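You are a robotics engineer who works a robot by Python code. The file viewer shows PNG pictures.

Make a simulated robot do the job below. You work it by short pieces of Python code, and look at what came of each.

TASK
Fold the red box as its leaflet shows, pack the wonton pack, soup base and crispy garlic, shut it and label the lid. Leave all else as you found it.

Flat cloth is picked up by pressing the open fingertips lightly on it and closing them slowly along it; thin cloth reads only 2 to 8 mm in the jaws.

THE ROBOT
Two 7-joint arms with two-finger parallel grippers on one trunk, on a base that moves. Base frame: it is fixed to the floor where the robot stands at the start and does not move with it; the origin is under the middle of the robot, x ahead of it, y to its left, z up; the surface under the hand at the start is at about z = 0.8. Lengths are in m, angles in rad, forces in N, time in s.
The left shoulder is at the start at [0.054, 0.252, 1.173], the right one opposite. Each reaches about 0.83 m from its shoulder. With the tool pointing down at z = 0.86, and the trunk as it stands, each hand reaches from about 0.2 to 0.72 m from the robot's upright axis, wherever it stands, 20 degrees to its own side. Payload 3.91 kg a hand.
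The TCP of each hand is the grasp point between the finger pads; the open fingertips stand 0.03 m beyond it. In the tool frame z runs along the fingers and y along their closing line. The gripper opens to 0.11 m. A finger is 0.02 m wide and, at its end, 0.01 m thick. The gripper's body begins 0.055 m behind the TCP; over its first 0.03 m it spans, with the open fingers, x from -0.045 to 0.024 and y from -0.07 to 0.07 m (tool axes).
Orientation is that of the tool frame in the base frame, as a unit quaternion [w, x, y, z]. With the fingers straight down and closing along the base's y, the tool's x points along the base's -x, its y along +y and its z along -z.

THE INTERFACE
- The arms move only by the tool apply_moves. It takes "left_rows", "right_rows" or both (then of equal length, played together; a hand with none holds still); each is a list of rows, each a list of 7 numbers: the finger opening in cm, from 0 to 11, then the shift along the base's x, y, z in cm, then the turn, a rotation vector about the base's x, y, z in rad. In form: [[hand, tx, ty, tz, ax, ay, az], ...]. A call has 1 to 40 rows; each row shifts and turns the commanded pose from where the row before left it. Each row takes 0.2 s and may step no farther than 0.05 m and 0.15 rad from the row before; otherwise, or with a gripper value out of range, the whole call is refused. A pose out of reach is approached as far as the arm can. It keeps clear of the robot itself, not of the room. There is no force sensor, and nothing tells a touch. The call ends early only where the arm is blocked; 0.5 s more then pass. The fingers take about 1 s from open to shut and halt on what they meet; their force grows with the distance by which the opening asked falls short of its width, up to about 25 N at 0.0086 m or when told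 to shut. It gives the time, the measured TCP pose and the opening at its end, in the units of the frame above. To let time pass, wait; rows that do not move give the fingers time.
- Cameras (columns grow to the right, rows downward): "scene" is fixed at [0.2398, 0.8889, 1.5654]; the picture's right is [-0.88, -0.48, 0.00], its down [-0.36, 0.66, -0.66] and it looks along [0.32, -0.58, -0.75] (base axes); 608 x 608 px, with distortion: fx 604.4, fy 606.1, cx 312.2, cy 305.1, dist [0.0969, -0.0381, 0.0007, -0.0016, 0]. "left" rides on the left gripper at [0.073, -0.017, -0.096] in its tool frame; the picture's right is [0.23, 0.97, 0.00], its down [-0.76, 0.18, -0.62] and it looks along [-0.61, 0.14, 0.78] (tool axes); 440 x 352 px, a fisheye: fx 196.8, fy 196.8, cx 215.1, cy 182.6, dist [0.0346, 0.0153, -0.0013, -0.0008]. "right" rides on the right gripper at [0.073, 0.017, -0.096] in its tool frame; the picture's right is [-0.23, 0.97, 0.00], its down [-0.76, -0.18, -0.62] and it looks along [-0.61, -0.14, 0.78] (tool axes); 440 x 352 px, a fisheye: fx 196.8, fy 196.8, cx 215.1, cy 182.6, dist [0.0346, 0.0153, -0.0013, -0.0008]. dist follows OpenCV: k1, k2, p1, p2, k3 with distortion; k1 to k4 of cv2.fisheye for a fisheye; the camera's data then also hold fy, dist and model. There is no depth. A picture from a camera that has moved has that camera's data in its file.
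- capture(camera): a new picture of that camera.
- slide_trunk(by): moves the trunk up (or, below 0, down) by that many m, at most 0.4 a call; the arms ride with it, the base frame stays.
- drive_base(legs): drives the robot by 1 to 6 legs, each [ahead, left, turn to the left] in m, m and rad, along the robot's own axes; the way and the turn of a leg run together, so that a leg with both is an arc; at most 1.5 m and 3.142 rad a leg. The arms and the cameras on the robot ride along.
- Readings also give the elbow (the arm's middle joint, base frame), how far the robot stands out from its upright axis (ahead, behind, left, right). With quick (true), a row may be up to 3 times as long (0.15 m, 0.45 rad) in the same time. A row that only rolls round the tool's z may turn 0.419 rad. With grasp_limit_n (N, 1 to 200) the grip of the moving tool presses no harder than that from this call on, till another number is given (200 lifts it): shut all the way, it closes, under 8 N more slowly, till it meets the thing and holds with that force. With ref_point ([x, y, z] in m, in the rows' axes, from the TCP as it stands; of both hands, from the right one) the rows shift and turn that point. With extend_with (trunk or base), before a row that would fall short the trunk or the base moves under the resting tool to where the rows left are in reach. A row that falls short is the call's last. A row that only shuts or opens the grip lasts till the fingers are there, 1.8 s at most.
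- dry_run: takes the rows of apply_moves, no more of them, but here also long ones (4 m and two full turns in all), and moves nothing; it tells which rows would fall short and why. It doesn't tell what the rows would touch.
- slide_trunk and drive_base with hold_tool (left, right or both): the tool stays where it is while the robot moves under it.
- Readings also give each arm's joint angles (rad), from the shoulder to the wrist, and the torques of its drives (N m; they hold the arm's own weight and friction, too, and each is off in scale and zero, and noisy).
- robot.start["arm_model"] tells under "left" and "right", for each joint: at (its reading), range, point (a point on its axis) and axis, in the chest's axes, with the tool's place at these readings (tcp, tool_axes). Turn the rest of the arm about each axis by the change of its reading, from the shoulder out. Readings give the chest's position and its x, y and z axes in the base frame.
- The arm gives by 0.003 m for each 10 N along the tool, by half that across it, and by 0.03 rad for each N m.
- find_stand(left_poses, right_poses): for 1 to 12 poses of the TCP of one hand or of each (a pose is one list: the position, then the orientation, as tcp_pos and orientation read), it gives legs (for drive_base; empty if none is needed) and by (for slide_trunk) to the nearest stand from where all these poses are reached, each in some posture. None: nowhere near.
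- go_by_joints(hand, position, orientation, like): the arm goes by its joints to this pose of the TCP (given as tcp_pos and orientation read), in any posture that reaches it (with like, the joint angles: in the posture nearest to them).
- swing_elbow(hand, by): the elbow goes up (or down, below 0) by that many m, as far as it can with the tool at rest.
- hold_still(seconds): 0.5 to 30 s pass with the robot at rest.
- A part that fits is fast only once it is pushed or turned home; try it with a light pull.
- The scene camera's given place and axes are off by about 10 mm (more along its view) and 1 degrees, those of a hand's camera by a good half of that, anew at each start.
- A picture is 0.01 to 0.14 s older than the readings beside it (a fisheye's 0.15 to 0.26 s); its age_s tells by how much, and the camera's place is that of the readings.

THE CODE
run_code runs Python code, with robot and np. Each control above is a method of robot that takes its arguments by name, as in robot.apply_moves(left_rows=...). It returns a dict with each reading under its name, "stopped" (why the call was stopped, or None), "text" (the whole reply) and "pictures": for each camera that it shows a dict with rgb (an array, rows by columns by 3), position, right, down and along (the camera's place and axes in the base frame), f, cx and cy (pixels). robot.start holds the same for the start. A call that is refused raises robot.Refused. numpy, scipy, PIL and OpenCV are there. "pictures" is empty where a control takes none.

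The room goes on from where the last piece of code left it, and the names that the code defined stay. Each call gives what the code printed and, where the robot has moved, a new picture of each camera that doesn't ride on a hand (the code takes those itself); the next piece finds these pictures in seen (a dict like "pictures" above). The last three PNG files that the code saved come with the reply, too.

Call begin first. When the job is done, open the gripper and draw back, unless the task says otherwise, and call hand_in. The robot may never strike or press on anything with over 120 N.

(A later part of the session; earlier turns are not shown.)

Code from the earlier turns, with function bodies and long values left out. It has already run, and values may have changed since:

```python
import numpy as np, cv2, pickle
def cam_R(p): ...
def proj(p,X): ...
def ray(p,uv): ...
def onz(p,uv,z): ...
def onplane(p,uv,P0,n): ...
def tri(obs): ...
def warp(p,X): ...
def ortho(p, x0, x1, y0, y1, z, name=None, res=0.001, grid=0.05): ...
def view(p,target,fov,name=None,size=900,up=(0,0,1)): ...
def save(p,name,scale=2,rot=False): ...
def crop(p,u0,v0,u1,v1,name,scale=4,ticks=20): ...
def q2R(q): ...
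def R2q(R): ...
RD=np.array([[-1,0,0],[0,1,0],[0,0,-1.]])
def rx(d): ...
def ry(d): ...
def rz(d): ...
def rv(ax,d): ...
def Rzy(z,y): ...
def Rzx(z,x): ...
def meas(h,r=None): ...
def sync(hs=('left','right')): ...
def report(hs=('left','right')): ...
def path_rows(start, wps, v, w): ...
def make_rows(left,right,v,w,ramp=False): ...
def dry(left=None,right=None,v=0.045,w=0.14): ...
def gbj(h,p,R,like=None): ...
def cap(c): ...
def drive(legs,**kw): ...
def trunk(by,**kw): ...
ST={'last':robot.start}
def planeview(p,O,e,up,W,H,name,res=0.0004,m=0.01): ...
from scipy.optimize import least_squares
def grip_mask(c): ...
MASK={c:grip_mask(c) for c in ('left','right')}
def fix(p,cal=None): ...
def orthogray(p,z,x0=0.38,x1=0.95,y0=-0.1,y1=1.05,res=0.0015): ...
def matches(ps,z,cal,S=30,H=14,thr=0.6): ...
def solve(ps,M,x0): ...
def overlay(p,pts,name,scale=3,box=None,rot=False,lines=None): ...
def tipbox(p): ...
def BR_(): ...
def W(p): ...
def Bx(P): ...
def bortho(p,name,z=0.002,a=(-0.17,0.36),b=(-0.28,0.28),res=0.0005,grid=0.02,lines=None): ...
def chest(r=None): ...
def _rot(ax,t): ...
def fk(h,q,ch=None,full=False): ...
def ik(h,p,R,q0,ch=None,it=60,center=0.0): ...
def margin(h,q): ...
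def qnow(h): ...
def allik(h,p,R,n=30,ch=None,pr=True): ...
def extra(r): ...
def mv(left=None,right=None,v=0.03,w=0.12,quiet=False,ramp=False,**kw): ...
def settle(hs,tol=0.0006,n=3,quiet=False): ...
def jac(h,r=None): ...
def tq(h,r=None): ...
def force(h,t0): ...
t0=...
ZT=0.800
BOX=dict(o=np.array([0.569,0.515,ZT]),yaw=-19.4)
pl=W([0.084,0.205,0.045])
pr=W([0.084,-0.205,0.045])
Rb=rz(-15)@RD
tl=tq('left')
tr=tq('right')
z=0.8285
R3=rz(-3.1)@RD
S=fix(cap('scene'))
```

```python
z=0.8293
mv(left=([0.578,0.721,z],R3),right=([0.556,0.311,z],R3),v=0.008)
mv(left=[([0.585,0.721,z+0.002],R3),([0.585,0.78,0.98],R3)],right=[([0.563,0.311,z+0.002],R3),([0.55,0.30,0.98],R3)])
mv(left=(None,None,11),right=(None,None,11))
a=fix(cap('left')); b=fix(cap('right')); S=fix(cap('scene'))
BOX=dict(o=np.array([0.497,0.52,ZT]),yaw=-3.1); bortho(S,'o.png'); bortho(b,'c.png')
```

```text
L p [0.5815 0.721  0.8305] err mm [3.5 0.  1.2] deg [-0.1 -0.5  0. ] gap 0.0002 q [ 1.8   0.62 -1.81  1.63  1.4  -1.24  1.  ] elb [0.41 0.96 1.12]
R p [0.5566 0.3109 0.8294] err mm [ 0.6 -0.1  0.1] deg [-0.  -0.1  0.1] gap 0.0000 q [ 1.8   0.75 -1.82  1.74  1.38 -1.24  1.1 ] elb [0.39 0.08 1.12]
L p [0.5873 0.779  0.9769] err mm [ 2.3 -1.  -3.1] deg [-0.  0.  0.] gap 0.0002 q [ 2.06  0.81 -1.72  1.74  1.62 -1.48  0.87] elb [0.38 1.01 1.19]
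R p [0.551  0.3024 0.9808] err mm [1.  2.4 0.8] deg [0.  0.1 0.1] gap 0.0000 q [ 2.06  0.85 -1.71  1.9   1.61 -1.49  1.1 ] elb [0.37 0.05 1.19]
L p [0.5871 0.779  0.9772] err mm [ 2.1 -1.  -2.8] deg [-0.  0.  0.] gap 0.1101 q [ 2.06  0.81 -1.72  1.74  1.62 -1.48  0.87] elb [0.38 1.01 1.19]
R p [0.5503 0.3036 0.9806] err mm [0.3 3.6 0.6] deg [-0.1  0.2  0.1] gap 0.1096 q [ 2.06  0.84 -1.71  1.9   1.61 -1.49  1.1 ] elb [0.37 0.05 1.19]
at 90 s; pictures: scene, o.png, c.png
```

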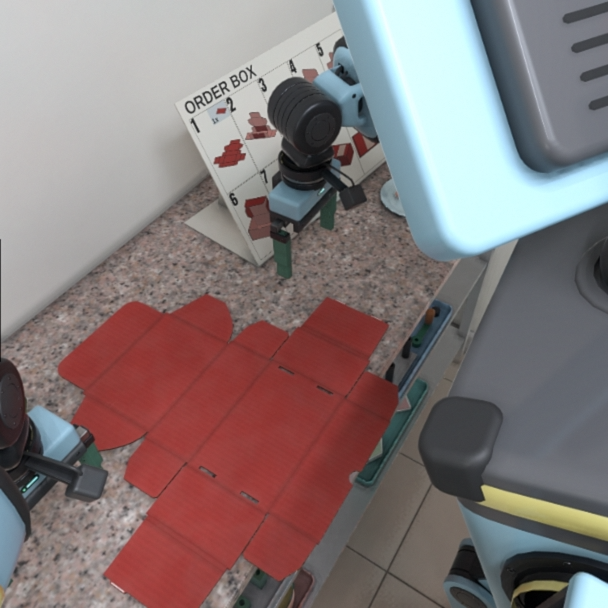

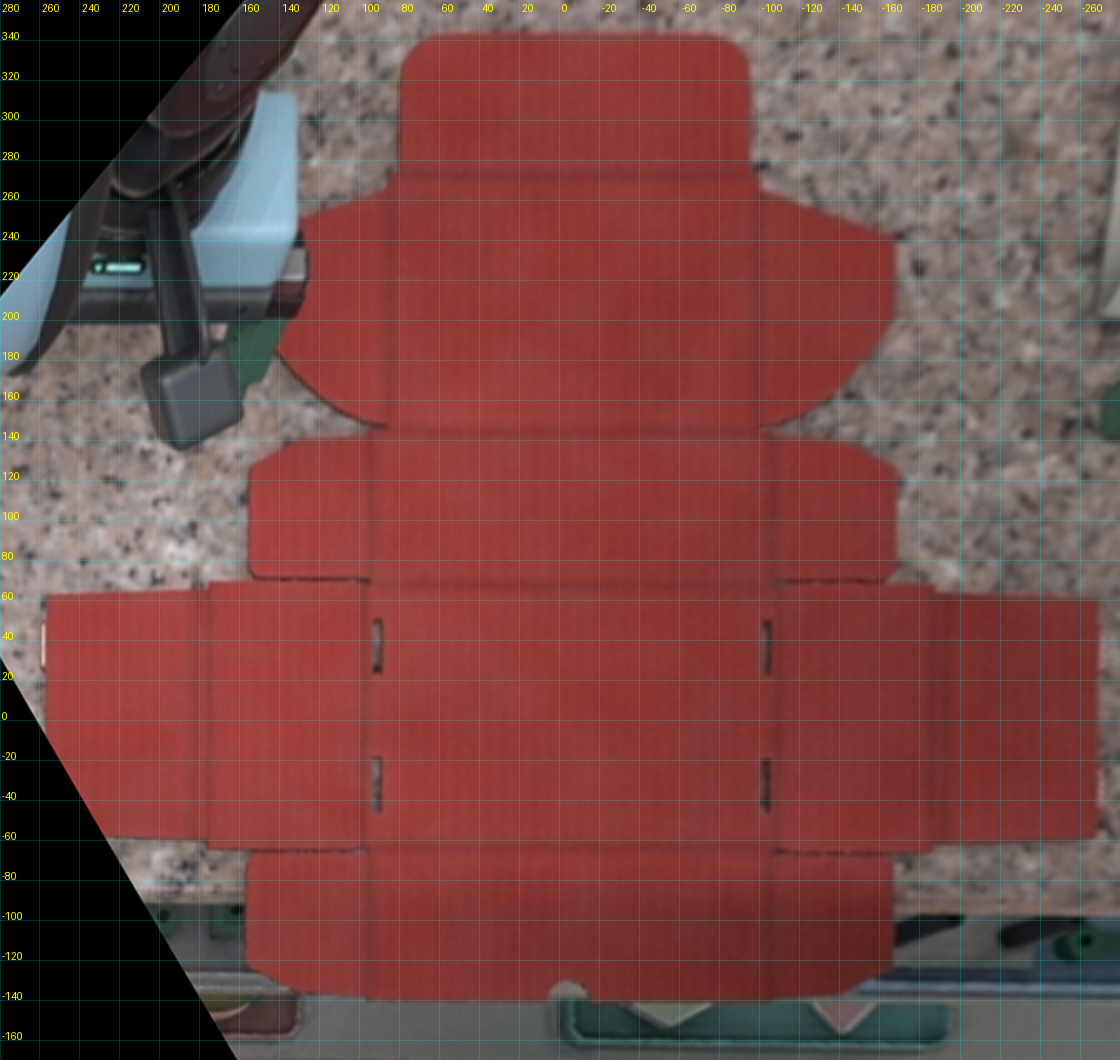

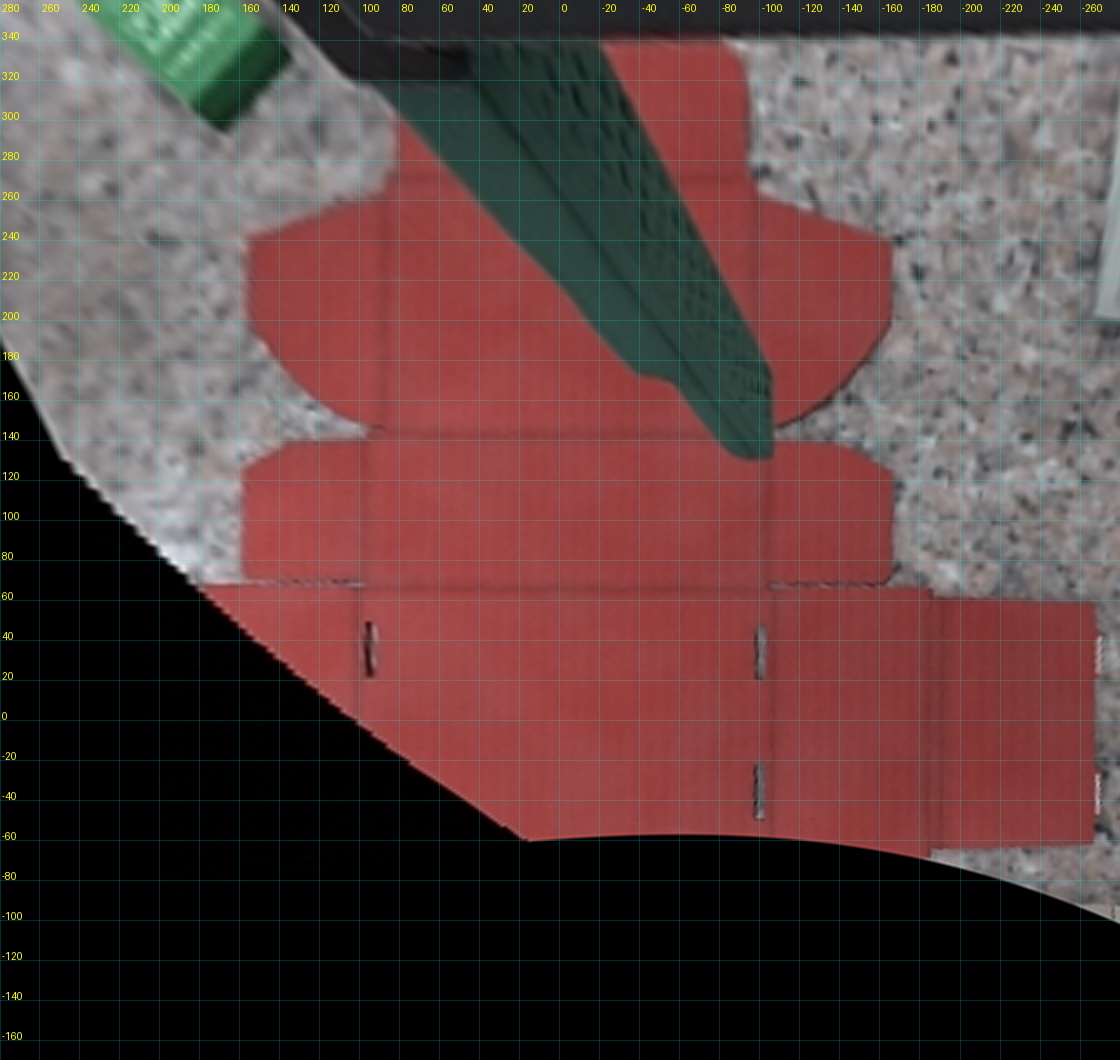

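```python
BOX=dict(o=np.array([0.4975,0.517,ZT]),yaw=-3.2)
def hinge_pose(p,R,H,ax,deg):
    Q=rv(ax,deg); return H+Q@(np.asarray(p)-H),Q@R
def arc(p,R,H,ax,d0,d1,step=6):
    n=max(1,int(np.ceil(abs(d1-d0)/step))); return [hinge_pose(p,R,H,ax,d) for d in np.linspace(d0,d1,n+1)[1:]]
def simpath(h,wps,q0=None,ch=None,pr=False):
    q=qnow(h) if q0 is None else np.array(q0); worst=9; emax=0; jump=0; Q=[]
    for wp in wps:
        q2,e,a=ik(h,wp[0],wp[1],q,ch,center=0.1); jump=max(jump,np.abs(q2-q).max()) if Q else 0; q=q2; Q.append(q)
        worst=min(worst,margin(h,q).min()); emax=max(emax,e+0.1*a)
        if pr: print(wp[0].round(3),q.round(2),round(e,4))
    return worst,emax,jump,Q
def chs(dx=0,dy=0,dz=0,yaw=0):
    c,C=chest(); b=np.array(ST['last']['robot x, y, heading']); o=np.array([b[0],b[1],0]); return o+rz(yaw)@(c-o)+[dx,dy,dz],rz(yaw)@C
Hf=W([-0.066,0,0.001]); axY=BR_()@[0,1,0]
for side in (0,30):
  zt=rz(side)@BR_()@[1,0,0]
  R0=Rzy(zt,[0,0,-1]); p0=W([-0.105,-0.04,0.001])-0.03*zt
  path=[(p0,R0)]+arc(p0,R0,Hf,axY,0,135,9)
  for dx in (-0.1,-0.16):
    for dy in (0,0.1,0.2):
      ch=chs(dx,dy); qs=allik('right',*path[10],n=8,ch=ch,pr=False)
      q0=[q for q in qs if q[4]>0 and q[0]>0]
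      if not q0: print(side,dx,dy,'none'); continue
      a_=simpath('right',path[10::-1],q0[0],ch); b_=simpath('right',path[10:],q0[0],ch)
      print(side,dx,dy,np.round(a_[:3],3),np.round(b_[:3],3),a_[3][-1].round(2),b_[3][-1].round(2))
```

```text
0 -0.1 0 [0.139 0.    0.396] [0.05  0.    0.557] [ 0.64  0.34 -1.43  1.76 -1.29 -1.46  0.11] [ 1.66 -0.15 -1.64  0.3   1.89 -1.96 -1.02]
0 -0.1 0.1 [0.186 0.    0.313] [0.101 0.    0.333] [ 0.56  0.61 -1.32  1.92 -1.31 -1.36  0.21] [ 1.69  0.2  -1.7   0.72  1.97 -1.91 -0.97]
0 -0.1 0.2 [0.117 0.    0.304] [0.085 0.    0.314] [ 0.49  0.88 -1.23  1.98 -1.32 -1.28  0.41] [ 1.71  0.39 -1.74  0.79  1.94 -1.92 -1.1 ]
0 -0.16 0 [0.313 0.    0.327] [0.05  0.049 0.57 ] [ 0.79  0.32 -1.45  1.66 -1.16 -1.43  0.16] [ 1.7  -0.23 -1.51  0.08  1.73 -1.96 -1.15]
0 -0.16 0.1 [0.345 0.    0.288] [0.065 0.036 0.533] [ 0.71  0.59 -1.34  1.82 -1.19 -1.31  0.24] [ 1.7   0.1  -1.58  0.48  1.81 -1.94 -1.09]
0 -0.16 0.2 [0.28  0.    0.292] [0.058 0.032 0.444] [ 0.63  0.83 -1.23  1.88 -1.22 -1.2   0.41] [ 1.71  0.26 -1.65  0.52  1.81 -1.95 -1.24]
30 -0.1 0 [0.258 0.    0.321] [0.373 0.    0.25 ] [ 0.58  0.63 -1.29  1.9  -1.44 -0.8   0.31] [ 1.49  0.29 -1.3   0.92  2.01 -1.63 -0.75]
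30 -0.1 0.1 [0.204 0.    0.507] [0.273 0.    0.244] [-0.11  0.11 -0.09  1.95 -1.17  0.37 -0.37] [ 1.47  0.48 -1.26  0.96  2.01 -1.73 -0.85]
30 -0.1 0.2 [0.262 0.    0.373] [0.169 0.    0.267] [-0.13  0.42 -0.02  1.9  -0.61  0.38 -0.64] [ 1.5   0.6  -1.31  0.86  2.04 -1.84 -1.05]
30 -0.16 0 [0.422 0.    0.596] [0.101 0.014 0.542] [ 0.37  0.42 -0.8   1.79 -1.58 -0.37  0.3 ] [ 1.61 -0.06 -1.15  0.14  1.8  -1.84 -1.11]
30 -0.16 0.1 [0.371 0.    0.357] [0.073 0.009 0.615] [ 0.1   0.26 -0.23  1.84 -0.95  0.2  -0.46] [ 1.62  0.09 -1.17  0.12  1.79 -1.93 -1.24]
30 -0.16 0.2 [0.424 0.    0.333] [0.101 0.025 0.369] [ 0.08  0.53 -0.18  1.79 -0.34  0.29 -0.81] [ 1.6   0.41 -1.35  0.48  2.   -1.91 -1.19]
at 90 s; pictures: none, as the robot has not moved
```

```python
drive([[-0.11,0,0]])
side=30; zt=rz(side)@BR_()@[1,0,0]
R0=Rzy(zt,[0,0,-1]); p0=W([-0.106,-0.04,0.001])-0.03*zt
print(p0,R0)
pre=p0-0.05*zt
wp=[(pre+[0.02,0,0.12],hinge_pose(p0,R0,Hf,axY,45)[1],4),(pre,R0,4),(p0,R0)]+arc(p0,R0,Hf,axY,0,135,9)
dry(right=wp)
simpath('right',wp,pr=True);
```

```text
None [-0.0305, 0.5334, -0.001] [0.563, 0.28, 0.544, 0.55]
L p [0.4787 0.7807 0.9781] err mm [0. 0. 0.] deg [0. 0. 0.] gap 0.1101 q [ 2.06  0.81 -1.72  1.74  1.62 -1.48  0.87] elb [0.27 1.01 1.2 ]
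R p [0.4431 0.3027 0.9812] err mm [0. 0. 0.] deg [0. 0. 0.] gap 0.1096 q [ 2.06  0.84 -1.71  1.89  1.61 -1.49  1.1 ] elb [0.26 0.06 1.2 ]
[0.36265484 0.46945312 0.801     ] [[ 0.45087754  0.          0.89258582]
 [-0.89258582  0.          0.45087754]
 [ 0.         -1.          0.        ]]
right hand would fall short: row 1 (row 1: joint 4 at its end (1 is at the shoulder); short by 0.034 m and 0.349 rad; another posture of the arm reaches the last pose; with extend_with the robot looks for a place from which the rows are in reach)
[0.338 0.447 0.921] [ 1.42  0.84 -1.63  2.46  0.15 -1.13  0.1 ] 0.0185
[0.318 0.447 0.801] [ 0.82  0.73 -1.68  1.97 -1.39 -1.1   0.38] 0.0
[0.363 0.469 0.801] [ 0.81  0.65 -1.55  1.89 -1.33 -0.98  0.36] 0.0
[0.363 0.469 0.811] [ 0.78  0.68 -1.45  2.01 -1.08 -0.9   0.21] 0.0
[0.366 0.469 0.821] [ 0.78  0.7  -1.39  2.11 -0.79 -0.88  0.05] 0.0
[0.37  0.469 0.831] [ 0.83  0.72 -1.35  2.18 -0.49 -0.91 -0.08] 0.0
[0.375 0.469 0.84 ] [ 0.9   0.72 -1.31  2.23 -0.19 -0.97 -0.16] 0.0
[0.382 0.468 0.848] [ 0.98  0.72 -1.28  2.24  0.09 -1.02 -0.21] 0.0
[0.39  0.468 0.854] [ 1.07  0.72 -1.25  2.21  0.36 -1.06 -0.24] 0.0
[0.399 0.467 0.86 ] [ 1.15  0.71 -1.23  2.16  0.62 -1.08 -0.28] 0.0
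[0.408 0.467 0.864] [ 1.23  0.69 -1.21  2.07  0.87 -1.11 -0.33] 0.0
[0.418 0.466 0.866] [ 1.29  0.66 -1.21  1.97  1.1  -1.14 -0.39] 0.0
[0.429 0.466 0.867] [ 1.35  0.63 -1.21  1.84  1.31 -1.19 -0.45] 0.0
[0.439 0.465 0.866] [ 1.39  0.58 -1.21  1.69  1.49 -1.25 -0.52] 0.0
[0.449 0.465 0.864] [ 1.42  0.52 -1.22  1.52  1.65 -1.33 -0.58] 0.0
[0.458 0.464 0.86 ] [ 1.44  0.45 -1.23  1.33  1.78 -1.43 -0.64] 0.0
[0.467 0.464 0.854] [ 1.47  0.36 -1.24  1.11  1.89 -1.54 -0.7 ] 0.0
[0.475 0.463 0.848] [ 1.49  0.25 -1.25  0.84  1.97 -1.68 -0.77] 0.0
at 91 s; pictures: scene
```

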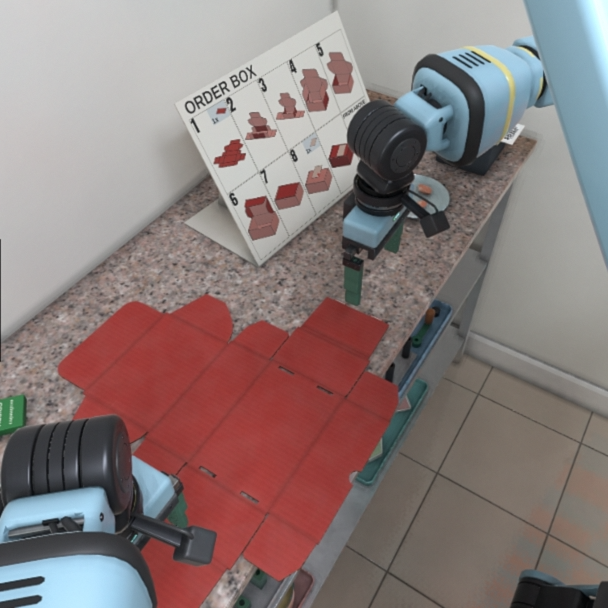

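```python
Rθ=lambda t: hinge_pose(p0,R0,Hf,axY,t)[1]
wp=[(np.array([0.40,0.42,0.90]),Rθ(90),3),(np.array([0.33,0.44,0.845]),Rθ(60),3),(pre+[-0.005,0,0.005],Rθ(30),3),(pre,R0,3),(p0,R0)]
r=dry(right=wp+arc(p0,R0,Hf,axY,0,135,9))
```

```text
every row is in reach
at 91 s; pictures: scene
```

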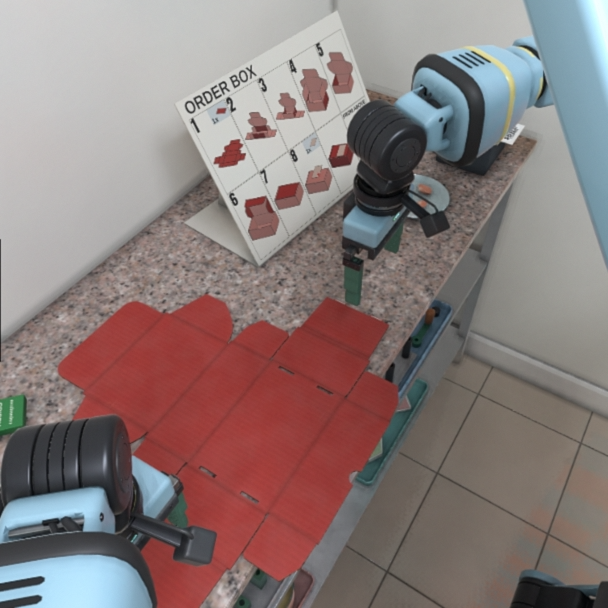

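```python
Rv=Rzx([0.15,-1,-1.1],[0,0,-1])
r=dry(left=([0.47,0.82,0.89],Rv))
mv(left=([0.47,0.82,0.89],Rv))
mv(right=wp[:-1]); settle('right')
a=fix(cap('left')); b=fix(cap('right')); save(a,'l.png',2,rot=True); save(b,'r.png',2)
```

```text
every row is in reach
L p [0.4666 0.8189 0.8891] err mm [-3.4 -1.1 -0.9] deg [-0.1 -0.   0.2] gap 0.1101 q [ 1.58  1.12 -1.49  1.65  2.09 -0.92 -1.21] elb [0.18 1.07 1.11]
R p [0.3189 0.4455 0.7996] err mm [ 0.9 -1.4 -1.4] deg [ 0.2 -0.2  0.2] gap 0.0299 q [ 0.98  0.71 -1.88  1.97 -1.33 -1.22  0.43] elb [0.16 0.09 0.94]
R p [0.32   0.4469 0.8006] err mm [ 2.  -0.  -0.4] deg [ 0.1 -0.  -0.3] gap 0.0299 q [ 0.98  0.7  -1.87  1.97 -1.32 -1.23  0.42] elb [0.16 0.09 0.94]
at 104 s; pictures: scene, l.png, r.png
```

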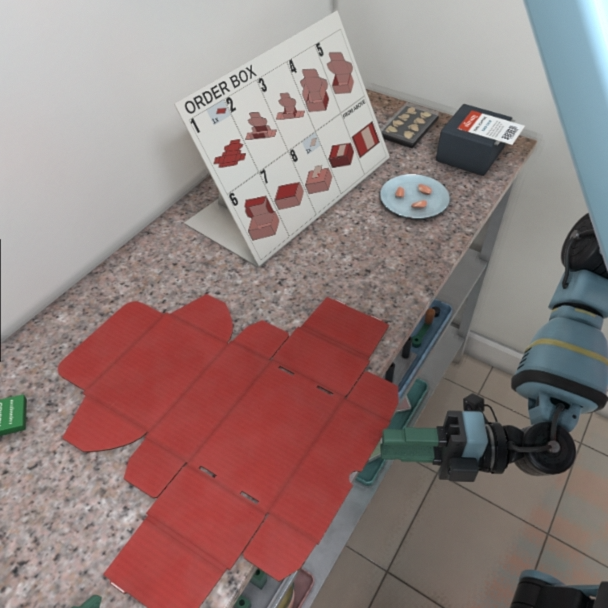

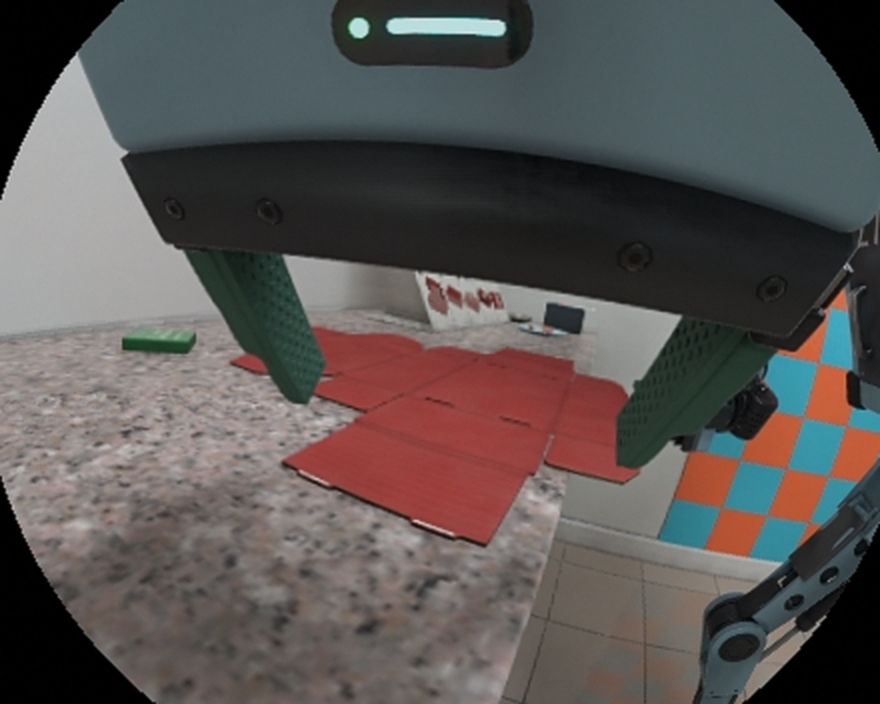

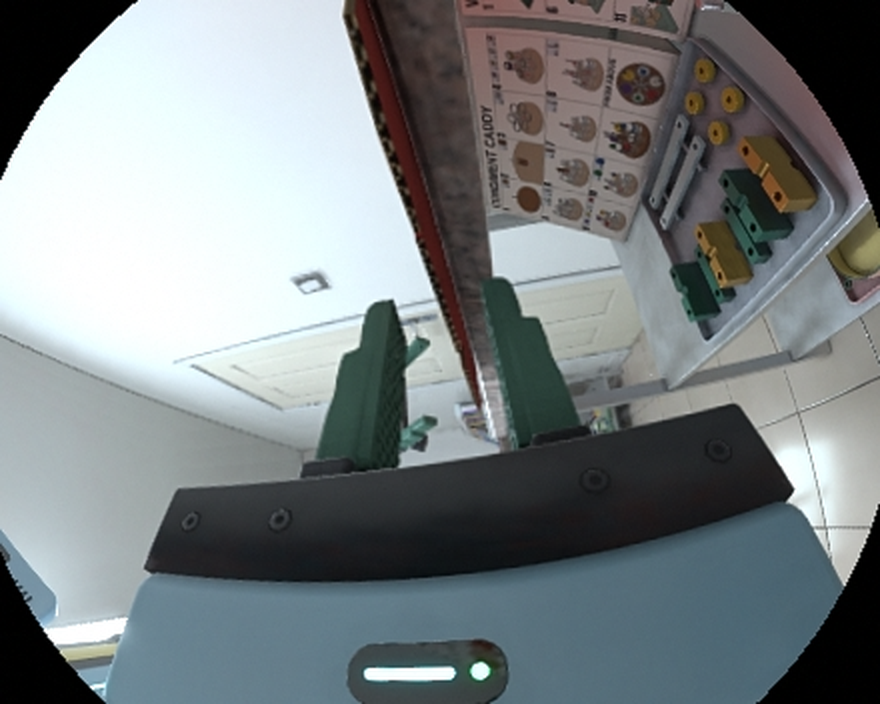

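```python
mv(right=(p0,R0),v=0.015); settle('right')
mv(right=(None,None,0),grasp_limit_n=200)
tr=tq('right')
mv(right=arc(p0,R0,Hf,axY,0,30,5))
a=fix(cap('left')); save(a,'l0.png',2,rot=True)
mv(right=arc(p0,R0,Hf,axY,30,95,5))
a=fix(cap('left')); save(a,'l.png',2,rot=True)
```

```text
R p [0.3643 0.4714 0.7999] err mm [ 1.6  1.9 -1.1] deg [ 0.2 -0.1 -0.5] gap 0.0299 q [ 1.04  0.62 -1.83  1.87 -1.23 -1.16  0.43] elb [0.19 0.11 0.94]
R p [0.3628 0.4689 0.8018] err mm [ 0.1 -0.6  0.8] deg [ 0.1 -0.  -0.3] gap 0.0299 q [ 1.03  0.63 -1.83  1.89 -1.24 -1.17  0.43] elb [0.18 0.11 0.94]
R p [0.3629 0.4689 0.8018] err mm [ 0.2 -0.6  0.8] deg [ 0.1 -0.  -0.3] gap 0.0026 q [ 1.03  0.63 -1.83  1.89 -1.23 -1.17  0.42] elb [0.18 0.11 0.94]
R p [0.3719 0.4676 0.8363] err mm [ 0.4 -1.4  2.3] deg [-0.1 -0.4 -0. ] gap 0.0026 q [ 1.21  0.74 -1.73  2.21 -0.44 -1.04  0.21] elb [0.21 0.08 0.99]
R p [0.4346 0.4647 0.8697] err mm [ 0.3 -0.7  3. ] deg [ 0.1 -0.3  0.1] gap 0.0026 q [ 1.71  0.64 -1.66  1.76  1.63 -0.92 -0.48] elb [0.29 0.11 1.1 ]
at 112 s; pictures: scene, l0.png, l.png
```

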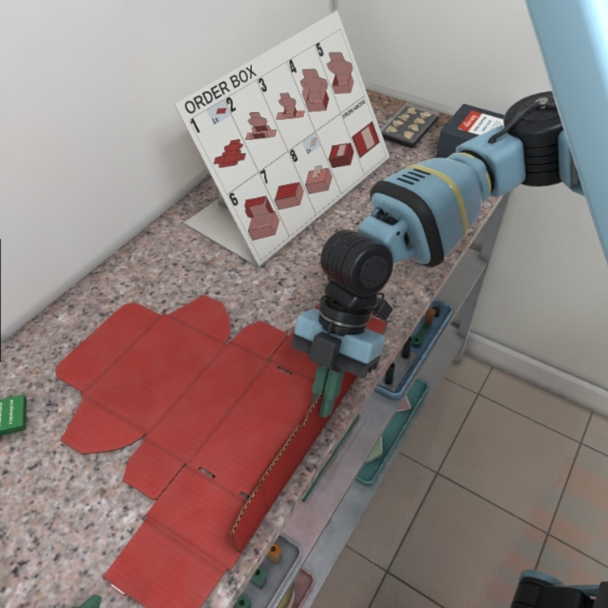

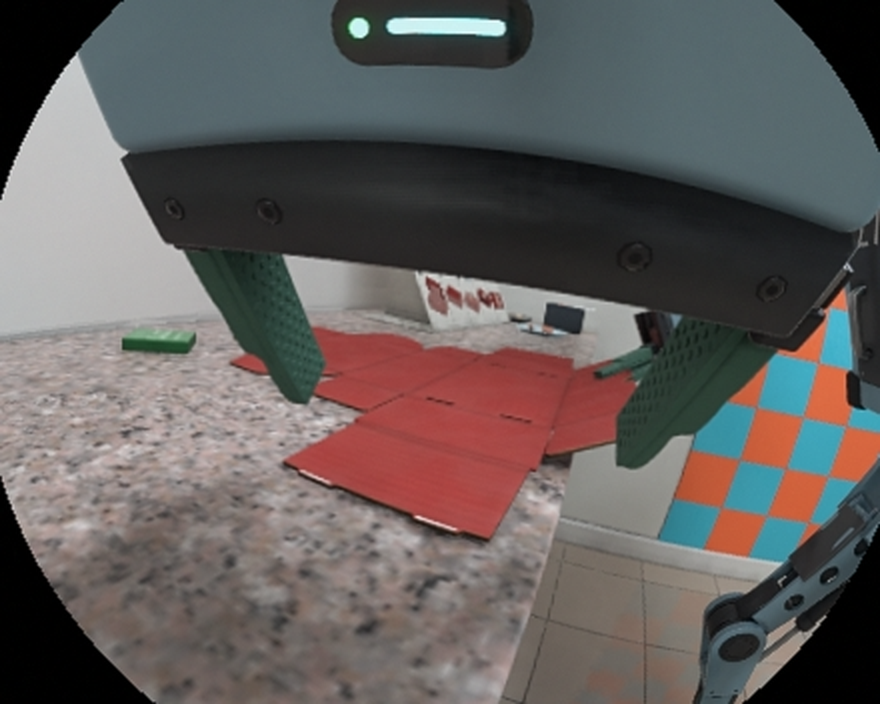

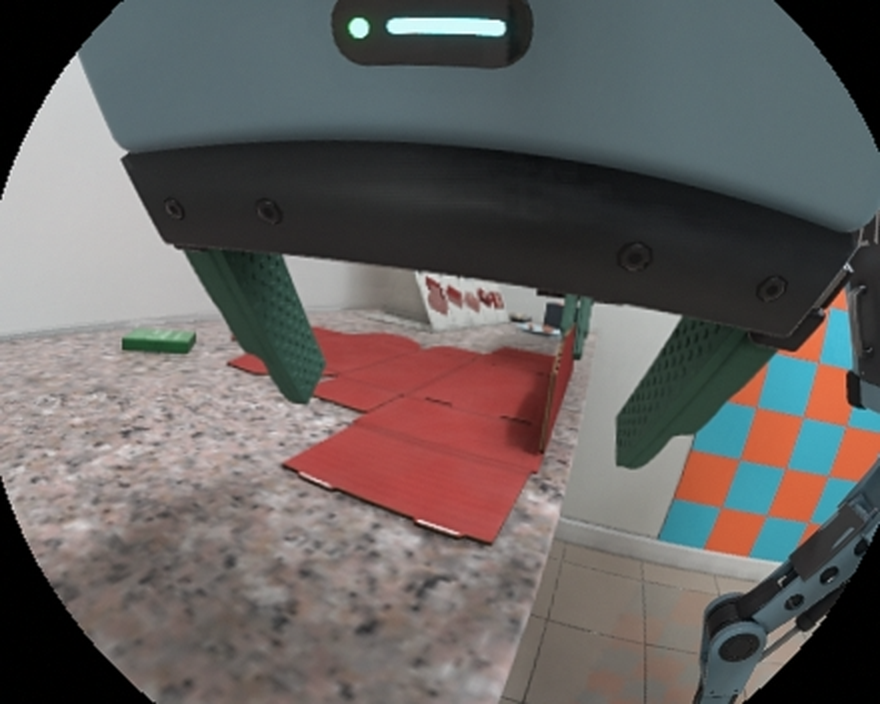

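```python
lib4=r'''
ANG=dict(F=0,B=0,FL=0,FR=0,BL=0,BR=0,SL=0,SR=0,TL=0,TR=0,IL=0,IR=0,LID=0,DL=0,DR=0,TUCK=0)
def panels(A=None):
    A=dict(ANG,**(A or {})); out={}; TF={}
    def T(par,H,ax,d):
        R0,t0=par; Q=rv(ax,d); H=np.array(H,float); return (R0@Q,R0@(H-Q@H)+t0)
    I=(np.eye(3),np.zeros(3))
    def put(n,tf,pts):
        P=np.array([(a,b,1.2) for a,b in pts]+[(pts[0][0],pts[0][1],1.2)],float); out[n]=W((P@tf[0].T+tf[1])/1000); TF[n]=tf
    put('base',I,[(66,102),(66,-102),(-66,-102),(-66,102)])
    F=T(I,(-66,0,1.2),(0,1,0),A['F']); put('F',F,[(-66,100),(-141,100),(-141,10),(-132,0),(-141,-10),(-141,-100),(-66,-100)])
    B=T(I,(66,0,1.2),(0,-1,0),A['B']); put('B',B,[(66,100),(144,100),(144,-100),(66,-100)])
    L=T(B,(144,0,1.2),(0,-1,0),A['LID']); put('LID',L,[(144,92),(270,92),(270,-92),(144,-92)])
    K=T(L,(270,0,1.2),(0,-1,0),A['TUCK']); put('TUCK',K,[(270,87),(324,87),(336,82),(342,70),(342,-70),(336,-82),(324,-87),(270,-87)])
    for s,n in ((1,'L'),(-1,'R')):
        put('F'+n,T(F,(0,s*100,1.2),(s,0,0),A['F'+n]),[(-68,s*100),(-68,s*161),(-123,s*161),(-137,s*138),(-139,s*100)])
        put('B'+n,T(B,(0,s*100,1.2),(s,0,0),A['B'+n]),[(69,s*100),(69,s*161),(125,s*161),(139,s*138),(141,s*100)])
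        put('D'+n,T(L,(0,s*92,1.2),(s,0,0),A['D'+n]),[(146,s*92),(150,s*110),(166,s*133),(200,s*160),(241,s*160),(264,s*92)])
        S=T(I,(0,s*102,1.2),(s,0,0),A['S'+n]); put('S'+n,S,[(67,s*102),(67,s*180),(-67,s*180),(-67,s*102)])
        Tt=T(S,(0,s*180,1.2),(s,0,0),A['T'+n]); put('T'+n,Tt,[(63,s*180),(63,s*186),(-63,s*186),(-63,s*180)])
        put('I'+n,T(Tt,(0,s*186,1.2),(s,0,0),A['I'+n]),[(63,s*186),(60,s*261),(-60,s*261),(-63,s*186)])
        for x0,x1 in ((21,48),(-21,-48)): put('slot%s%d'%(n,x0),I,[(x0,s*95),(x1,s*95),(x1,s*99.5),(x0,s*99.5)])
    ST['TF']=TF
    return out
def ppt(n,a,b,A=None,h=1.2):
    panels(A); R,t=ST['TF'][n]; return W((R@np.array([a,b,h],float)+t)/1000)
def show(p,name,A=None,fov=None,target=None,size=1000,only=None,wire=True):
    target=W([0,0,0.05]) if target is None else target
    d=np.linalg.norm(target-p['position']); fov=fov or min(100,2*np.degrees(np.arctan(0.27/d)))
    a=(target-p['position'])/d
    v=view(p,target,fov,size=size,up=(0,0,1) if abs(a[2])<0.9 else BR_()@[1,0,0])
    P=panels(A); overlay(v,None,name,1,lines=[P[k] for k in P if only is None or k in only] if wire else None); return v
'''
open('lib4.py','w').write(lib4); exec(lib4)
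mv(right=(None,None,10))
ST['last']=robot.hold_still(seconds=1.0)
a=fix(cap('left')); S=fix(cap('scene'))
show(a,'l.png',dict(F=70),fov=60,target=W([-0.06,0.1,0.04])); show(S,'s.png',dict(F=70));
```

```text
R p [0.4343 0.4646 0.8693] err mm [ 0.  -0.8  2.6] deg [ 0.1 -0.2  0.1] gap 0.0996 q [ 1.7   0.64 -1.66  1.76  1.63 -0.93 -0.48] elb [0.29 0.11 1.1 ]
at 114 s; pictures: scene, l.png, s.png
```

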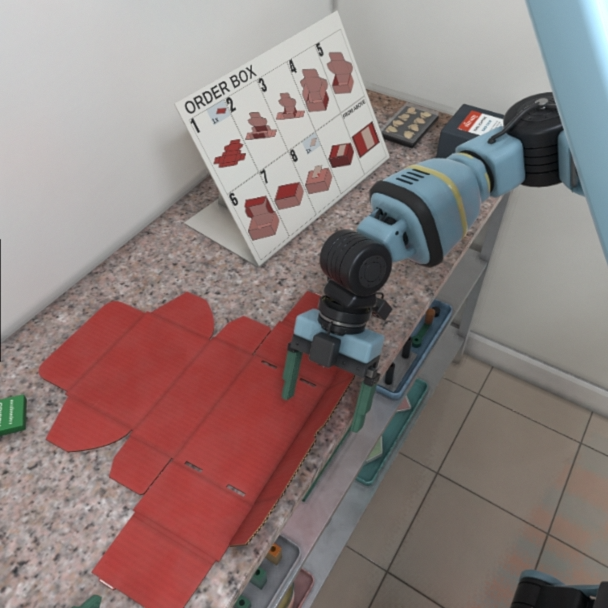

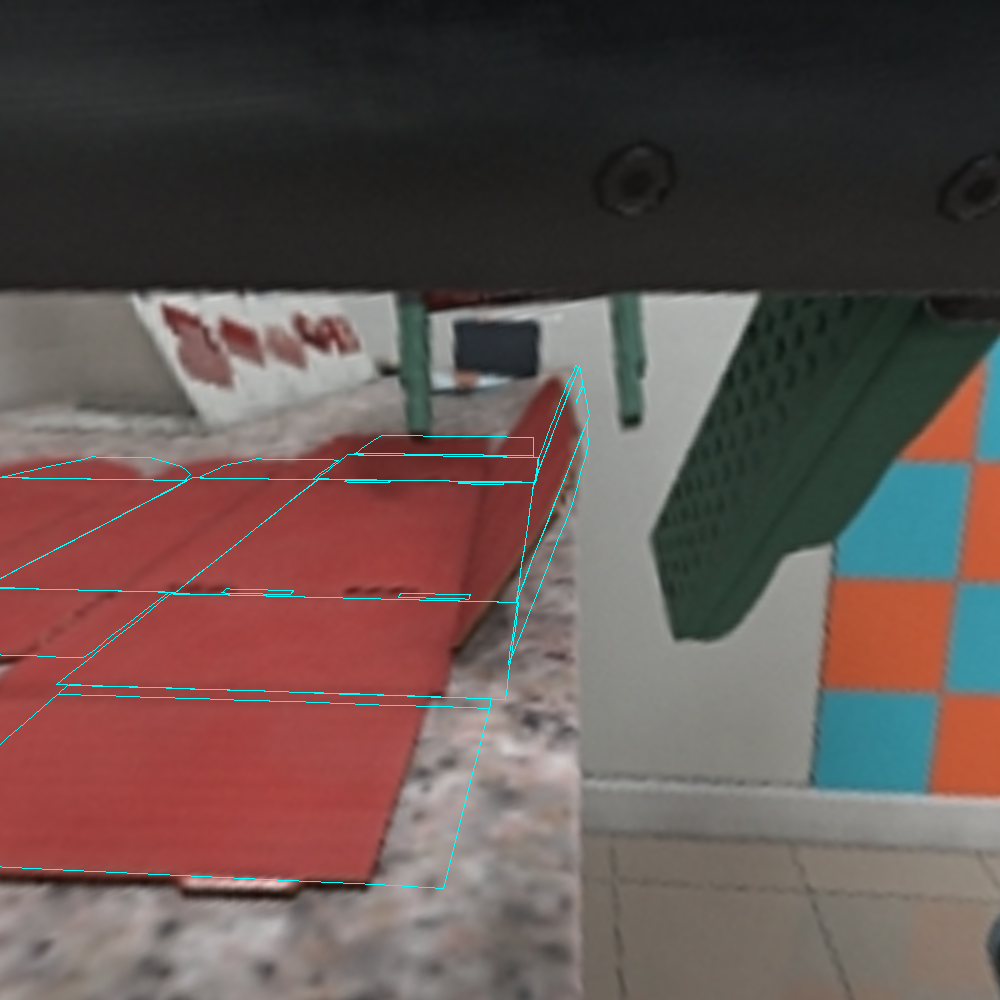

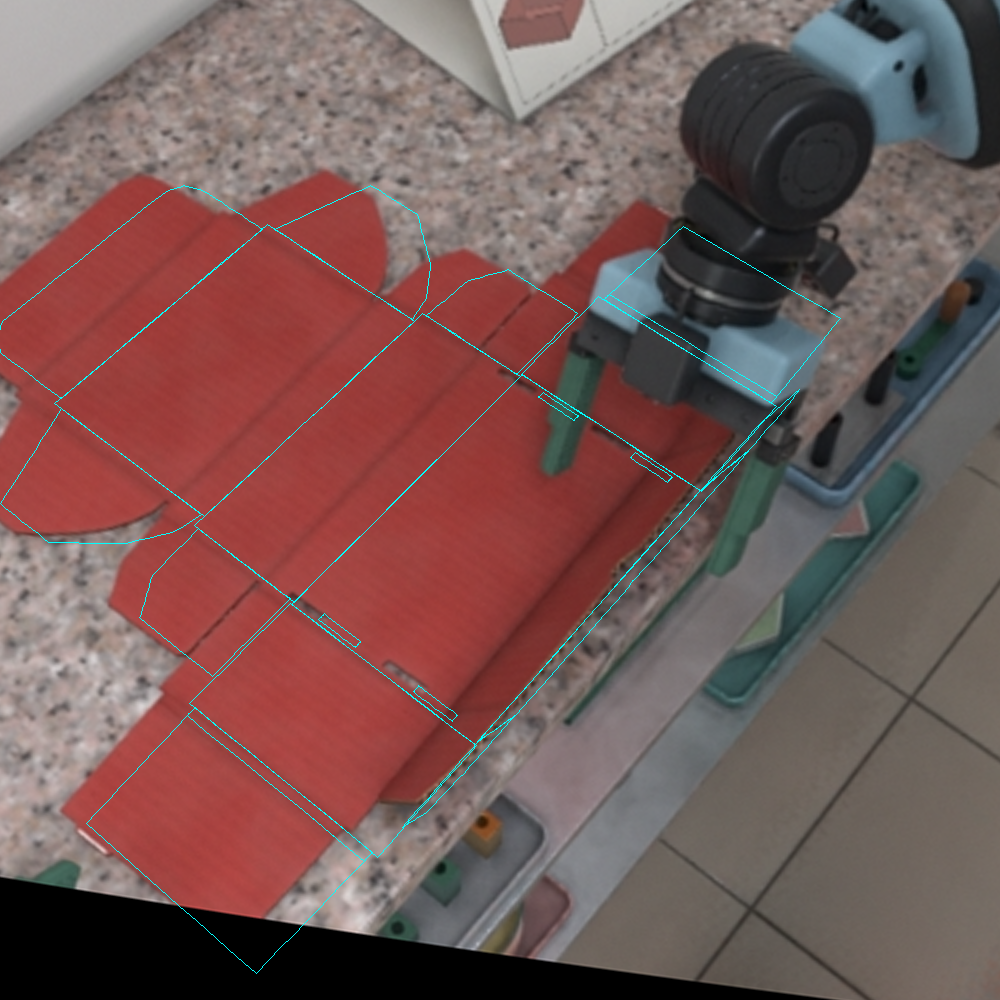

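```python
lib5=r'''
from scipy import ndimage as ndi
def redmask(p,up=3):
    im=cv2.resize(p['rgb'],None,fx=up,fy=up,interpolation=cv2.INTER_CUBIC).astype(np.float32)
    rd=(im[...,0]-(im[...,1]+im[...,2])/2)/(im.sum(-1)+15)
    m=(rd>0.17).astype(np.uint8); m=cv2.morphologyEx(m,cv2.MORPH_OPEN,np.ones((5,5),np.uint8))
    return m
def fit(pics,free,pose=True,A=None,iters=(12,6,3,2),pr=True,use=None):
    up=3; A=dict(ANG,**(A or {})); D=[]
    for p in pics:
        m=redmask(p,up); sd=(ndi.distance_transform_edt(1-m)-ndi.distance_transform_edt(m))/up; D.append(sd)
    x=np.r_[BOX['o'][0]*1000,BOX['o'][1]*1000,BOX['yaw'],[A[k] for k in free]]; x0=x.copy()
    def setx(x):
        if pose: BOX['o']=np.array([x[0]/1000,x[1]/1000,BOX['o'][2]]); BOX['yaw']=x[2]
        for k,v in zip(free,x[3:]): A[k]=v
        P=panels(A); return {k:v for k,v in P.items() if not k.startswith('slot')}
    def samples(P):
        S=[];N=[]
        for k,L in P.items():
            for i in range(len(L)-1):
                n=NS.setdefault((k,i),max(1,int(np.linalg.norm(L[i+1]-L[i])/0.006))); t=(np.arange(n)[:,None]+0.5)/n
                S.append(L[i]*(1-t)+L[i+1]*t); N+= [k]*n
        return np.concatenate(S),np.array(N)
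    NS={}
    for sc in iters:
        P=setx(x); S,N=samples(P); sel=[]
        for p,sd in zip(pics,D):
            H,Wd=sd.shape; m=np.zeros((H,Wd),np.uint8)
            for k,L in P.items():
                LL=np.concatenate([np.linspace(L[i],L[i+1],8) for i in range(len(L)-1)]); uv=proj(p,LL); uv=uv[uv[:,0]>-3000]
                if len(uv)>2: cv2.fillPoly(m,[np.round((uv+0.5)*up-0.5).astype(np.int32)],1)
            m=cv2.morphologyEx(m,cv2.MORPH_CLOSE,np.ones((9,9),np.uint8)); dm=ndi.distance_transform_edt(m)
            uv=(proj(p,S)+0.5)*up-0.5; ok=(uv[:,0]>6)&(uv[:,0]<Wd-7)&(uv[:,1]>6)&(uv[:,1]<H-7)
            ii=np.where(ok)[0]; u=np.round(uv[ii]).astype(int); ok2=(dm[u[:,1],u[:,0]]<2.5)
            if p['cam']!='scene' and p.get('gap',1)>0.1: ok2&=MASK[p['cam']][u[:,1]//up,u[:,0]//up]>0
            ok2&=np.abs(sd[u[:,1],u[:,0]])<3*sc
            if use: ok2&=np.isin(N[ii],use)
            sel.append(ii[ok2])
        def res(x):
            S,_=samples(setx(x)); r=[]
            for p,sd,ii in zip(pics,D,sel):
                uv=(proj(p,S[ii])+0.5)*up-0.5; r.append(ndi.map_coordinates(sd,[uv[:,1],uv[:,0]],order=1,mode='nearest')+0.5)
            return np.r_[np.concatenate(r),(x-x0)*0.02]
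        s=least_squares(res,x,loss='cauchy',f_scale=sc/2,diff_step=None,x_scale=1.0,max_nfev=25,jac=lambda x:np.stack([(res(x+0.3*e_)-res(x-0.3*e_))/0.6 for e_ in np.eye(len(x))],1)); x=s.x
    setx(x); ANG.update(A)
    if pr: print('box',BOX['o'].round(4),round(BOX['yaw'],2),{k:round(A[k],1) for k in free},'n',[len(i) for i in sel],'med px %.2f'%np.median(np.abs(s.fun)))
'''
open('lib5.py','w').write(lib5); exec(lib5)
BOX['o'][0]+=0.02
fit([S,a],['F'],A=dict(F=60))
show(a,'l.png',fov=60,target=W([-0.06,0.1,0.04])); show(S,'s.png');
```

```text
box [0.5229 0.516  0.8   ] -1.05 {'F': np.float64(57.5)} n [267, 244] med px 0.49
at 114 s; pictures: l.png, s.png
```

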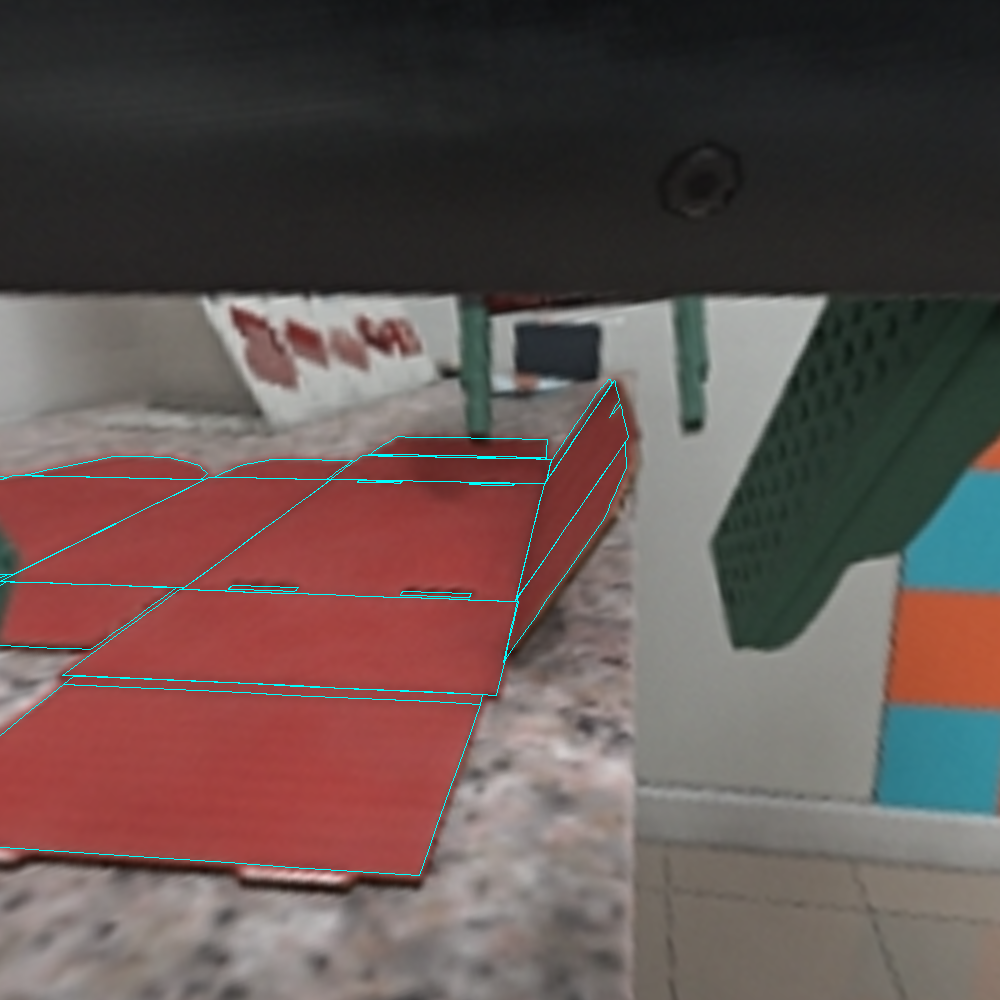

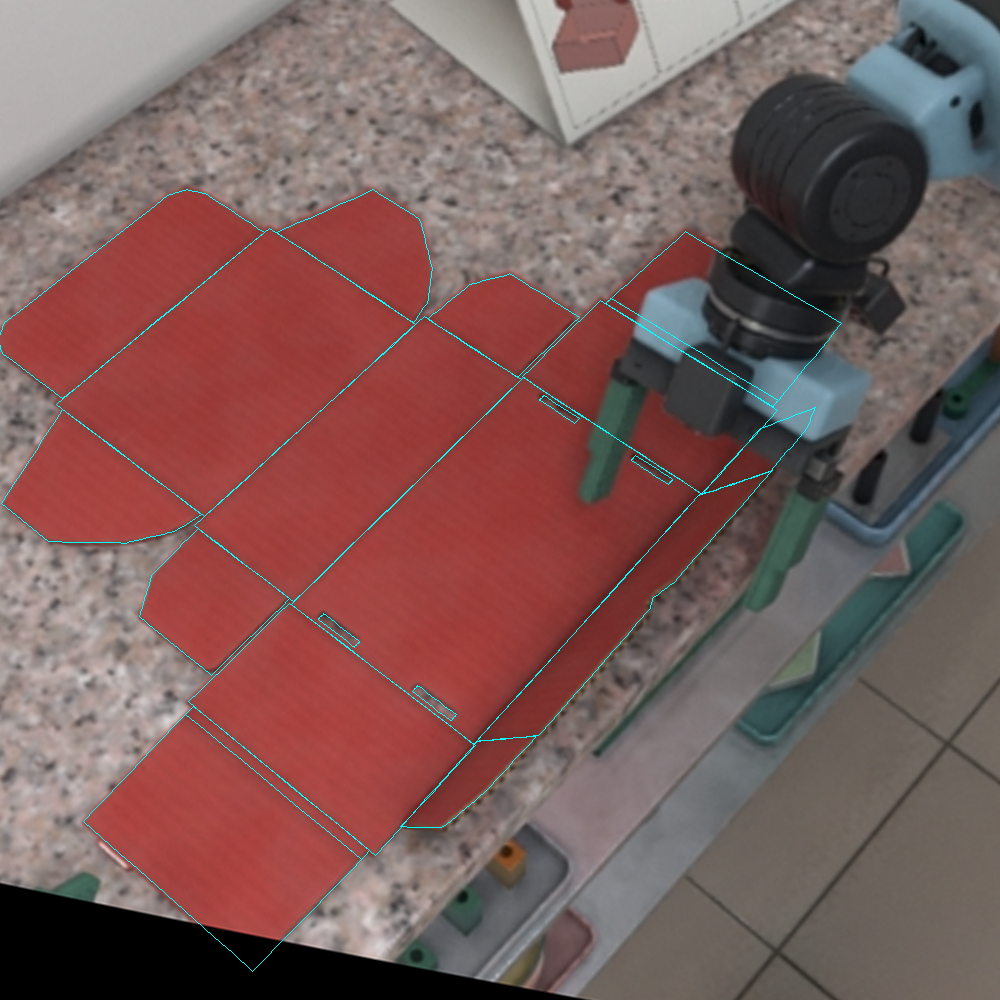

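```python
def wallgrip(θ,Y,d,side=0,sgn=1):
    # front wall pinch pose at fold angle θ; fingertip centre d from the crease
    zt=rz(side)@BR_()@[1,0,0]; R0=Rzy(zt,[0,0,-sgn]); p0=W([-0.066-d,Y,0.0012])-0.03*zt
    return hinge_pose(p0,R0,W([-0.066,0,0.0012]),BR_()@[0,1,0],θ)
G=lambda θ,d=0.045: wallgrip(θ,-0.04,d,25)
p,R=meas('right')
wp=[(p+[0,0,0.05],None,4),(*G(60,0.10),4),(*G(57),4)]
fold=[G(t) for t in np.linspace(57,135,14)[1:]]
dry(right=wp+fold)
mv(right=wp); settle('right')
mv(right=(None,None,0))
mv(right=fold)
a=fix(cap('left')); save(a,'l0.png',2,rot=True)
ST['last']=robot.hold_still(seconds=1.0)
mv(right=[G(t) for t in np.linspace(135,93,8)[1:]])
mv(right=(None,None,6))
ST['last']=robot.hold_still(seconds=1.0)
a=fix(cap('left')); S=fix(cap('scene'))
fit([S,a],['F'],A=dict(F=90))
show(a,'l.png',fov=60,target=W([-0.06,0.1,0.04]));
```

```text
every row is in reach
R p [0.4151 0.4649 0.8605] err mm [-1.6 -0.4 -1.2] deg [-0.4 -0.  -0.1] gap 0.0401 q [ 1.64  0.7  -1.79  2.14  0.48 -0.95  0.11] elb [0.28 0.09 1.08]
R p [0.4161 0.4637 0.8625] err mm [-0.6 -1.6  0.8] deg [-0.3  0.1 -0.1] gap 0.0401 q [ 1.65  0.7  -1.79  2.14  0.5  -0.95  0.1 ] elb [0.28 0.09 1.08]
R p [0.4163 0.4636 0.8623] err mm [-0.4 -1.7  0.6] deg [-0.4 -0.1 -0.3] gap 0.0029 q [ 1.64  0.7  -1.79  2.14  0.49 -0.95  0.1 ] elb [0.28 0.09 1.08]
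R p [0.5059 0.4646 0.8539] err mm [-1.1  1.   1.7] deg [ 0.1 -1.8  0.1] gap 0.0029 q [ 1.67 -0.02 -1.7   0.27  2.27 -1.79 -1.1 ] elb [0.34 0.32 1.08]
R p [0.4585 0.4656 0.877 ] err mm [-1.3  1.1  3.7] deg [-0.2 -1.3  0.3] gap 0.0029 q [ 1.85  0.57 -1.79  1.68  1.68 -0.93 -0.52] elb [0.31 0.13 1.14]
R p [0.4583 0.4656 0.8772] err mm [-1.5  1.1  3.9] deg [-0.2 -1.5  0.2] gap 0.0596 q [ 1.85  0.57 -1.79  1.68  1.68 -0.92 -0.51] elb [0.32 0.13 1.14]
box [0.5242 0.5172 0.8   ] -0.7 {'F': np.float64(89.4)} n [283, 328] med px 0.44
at 128 s; pictures: scene, l0.png, l.png
```

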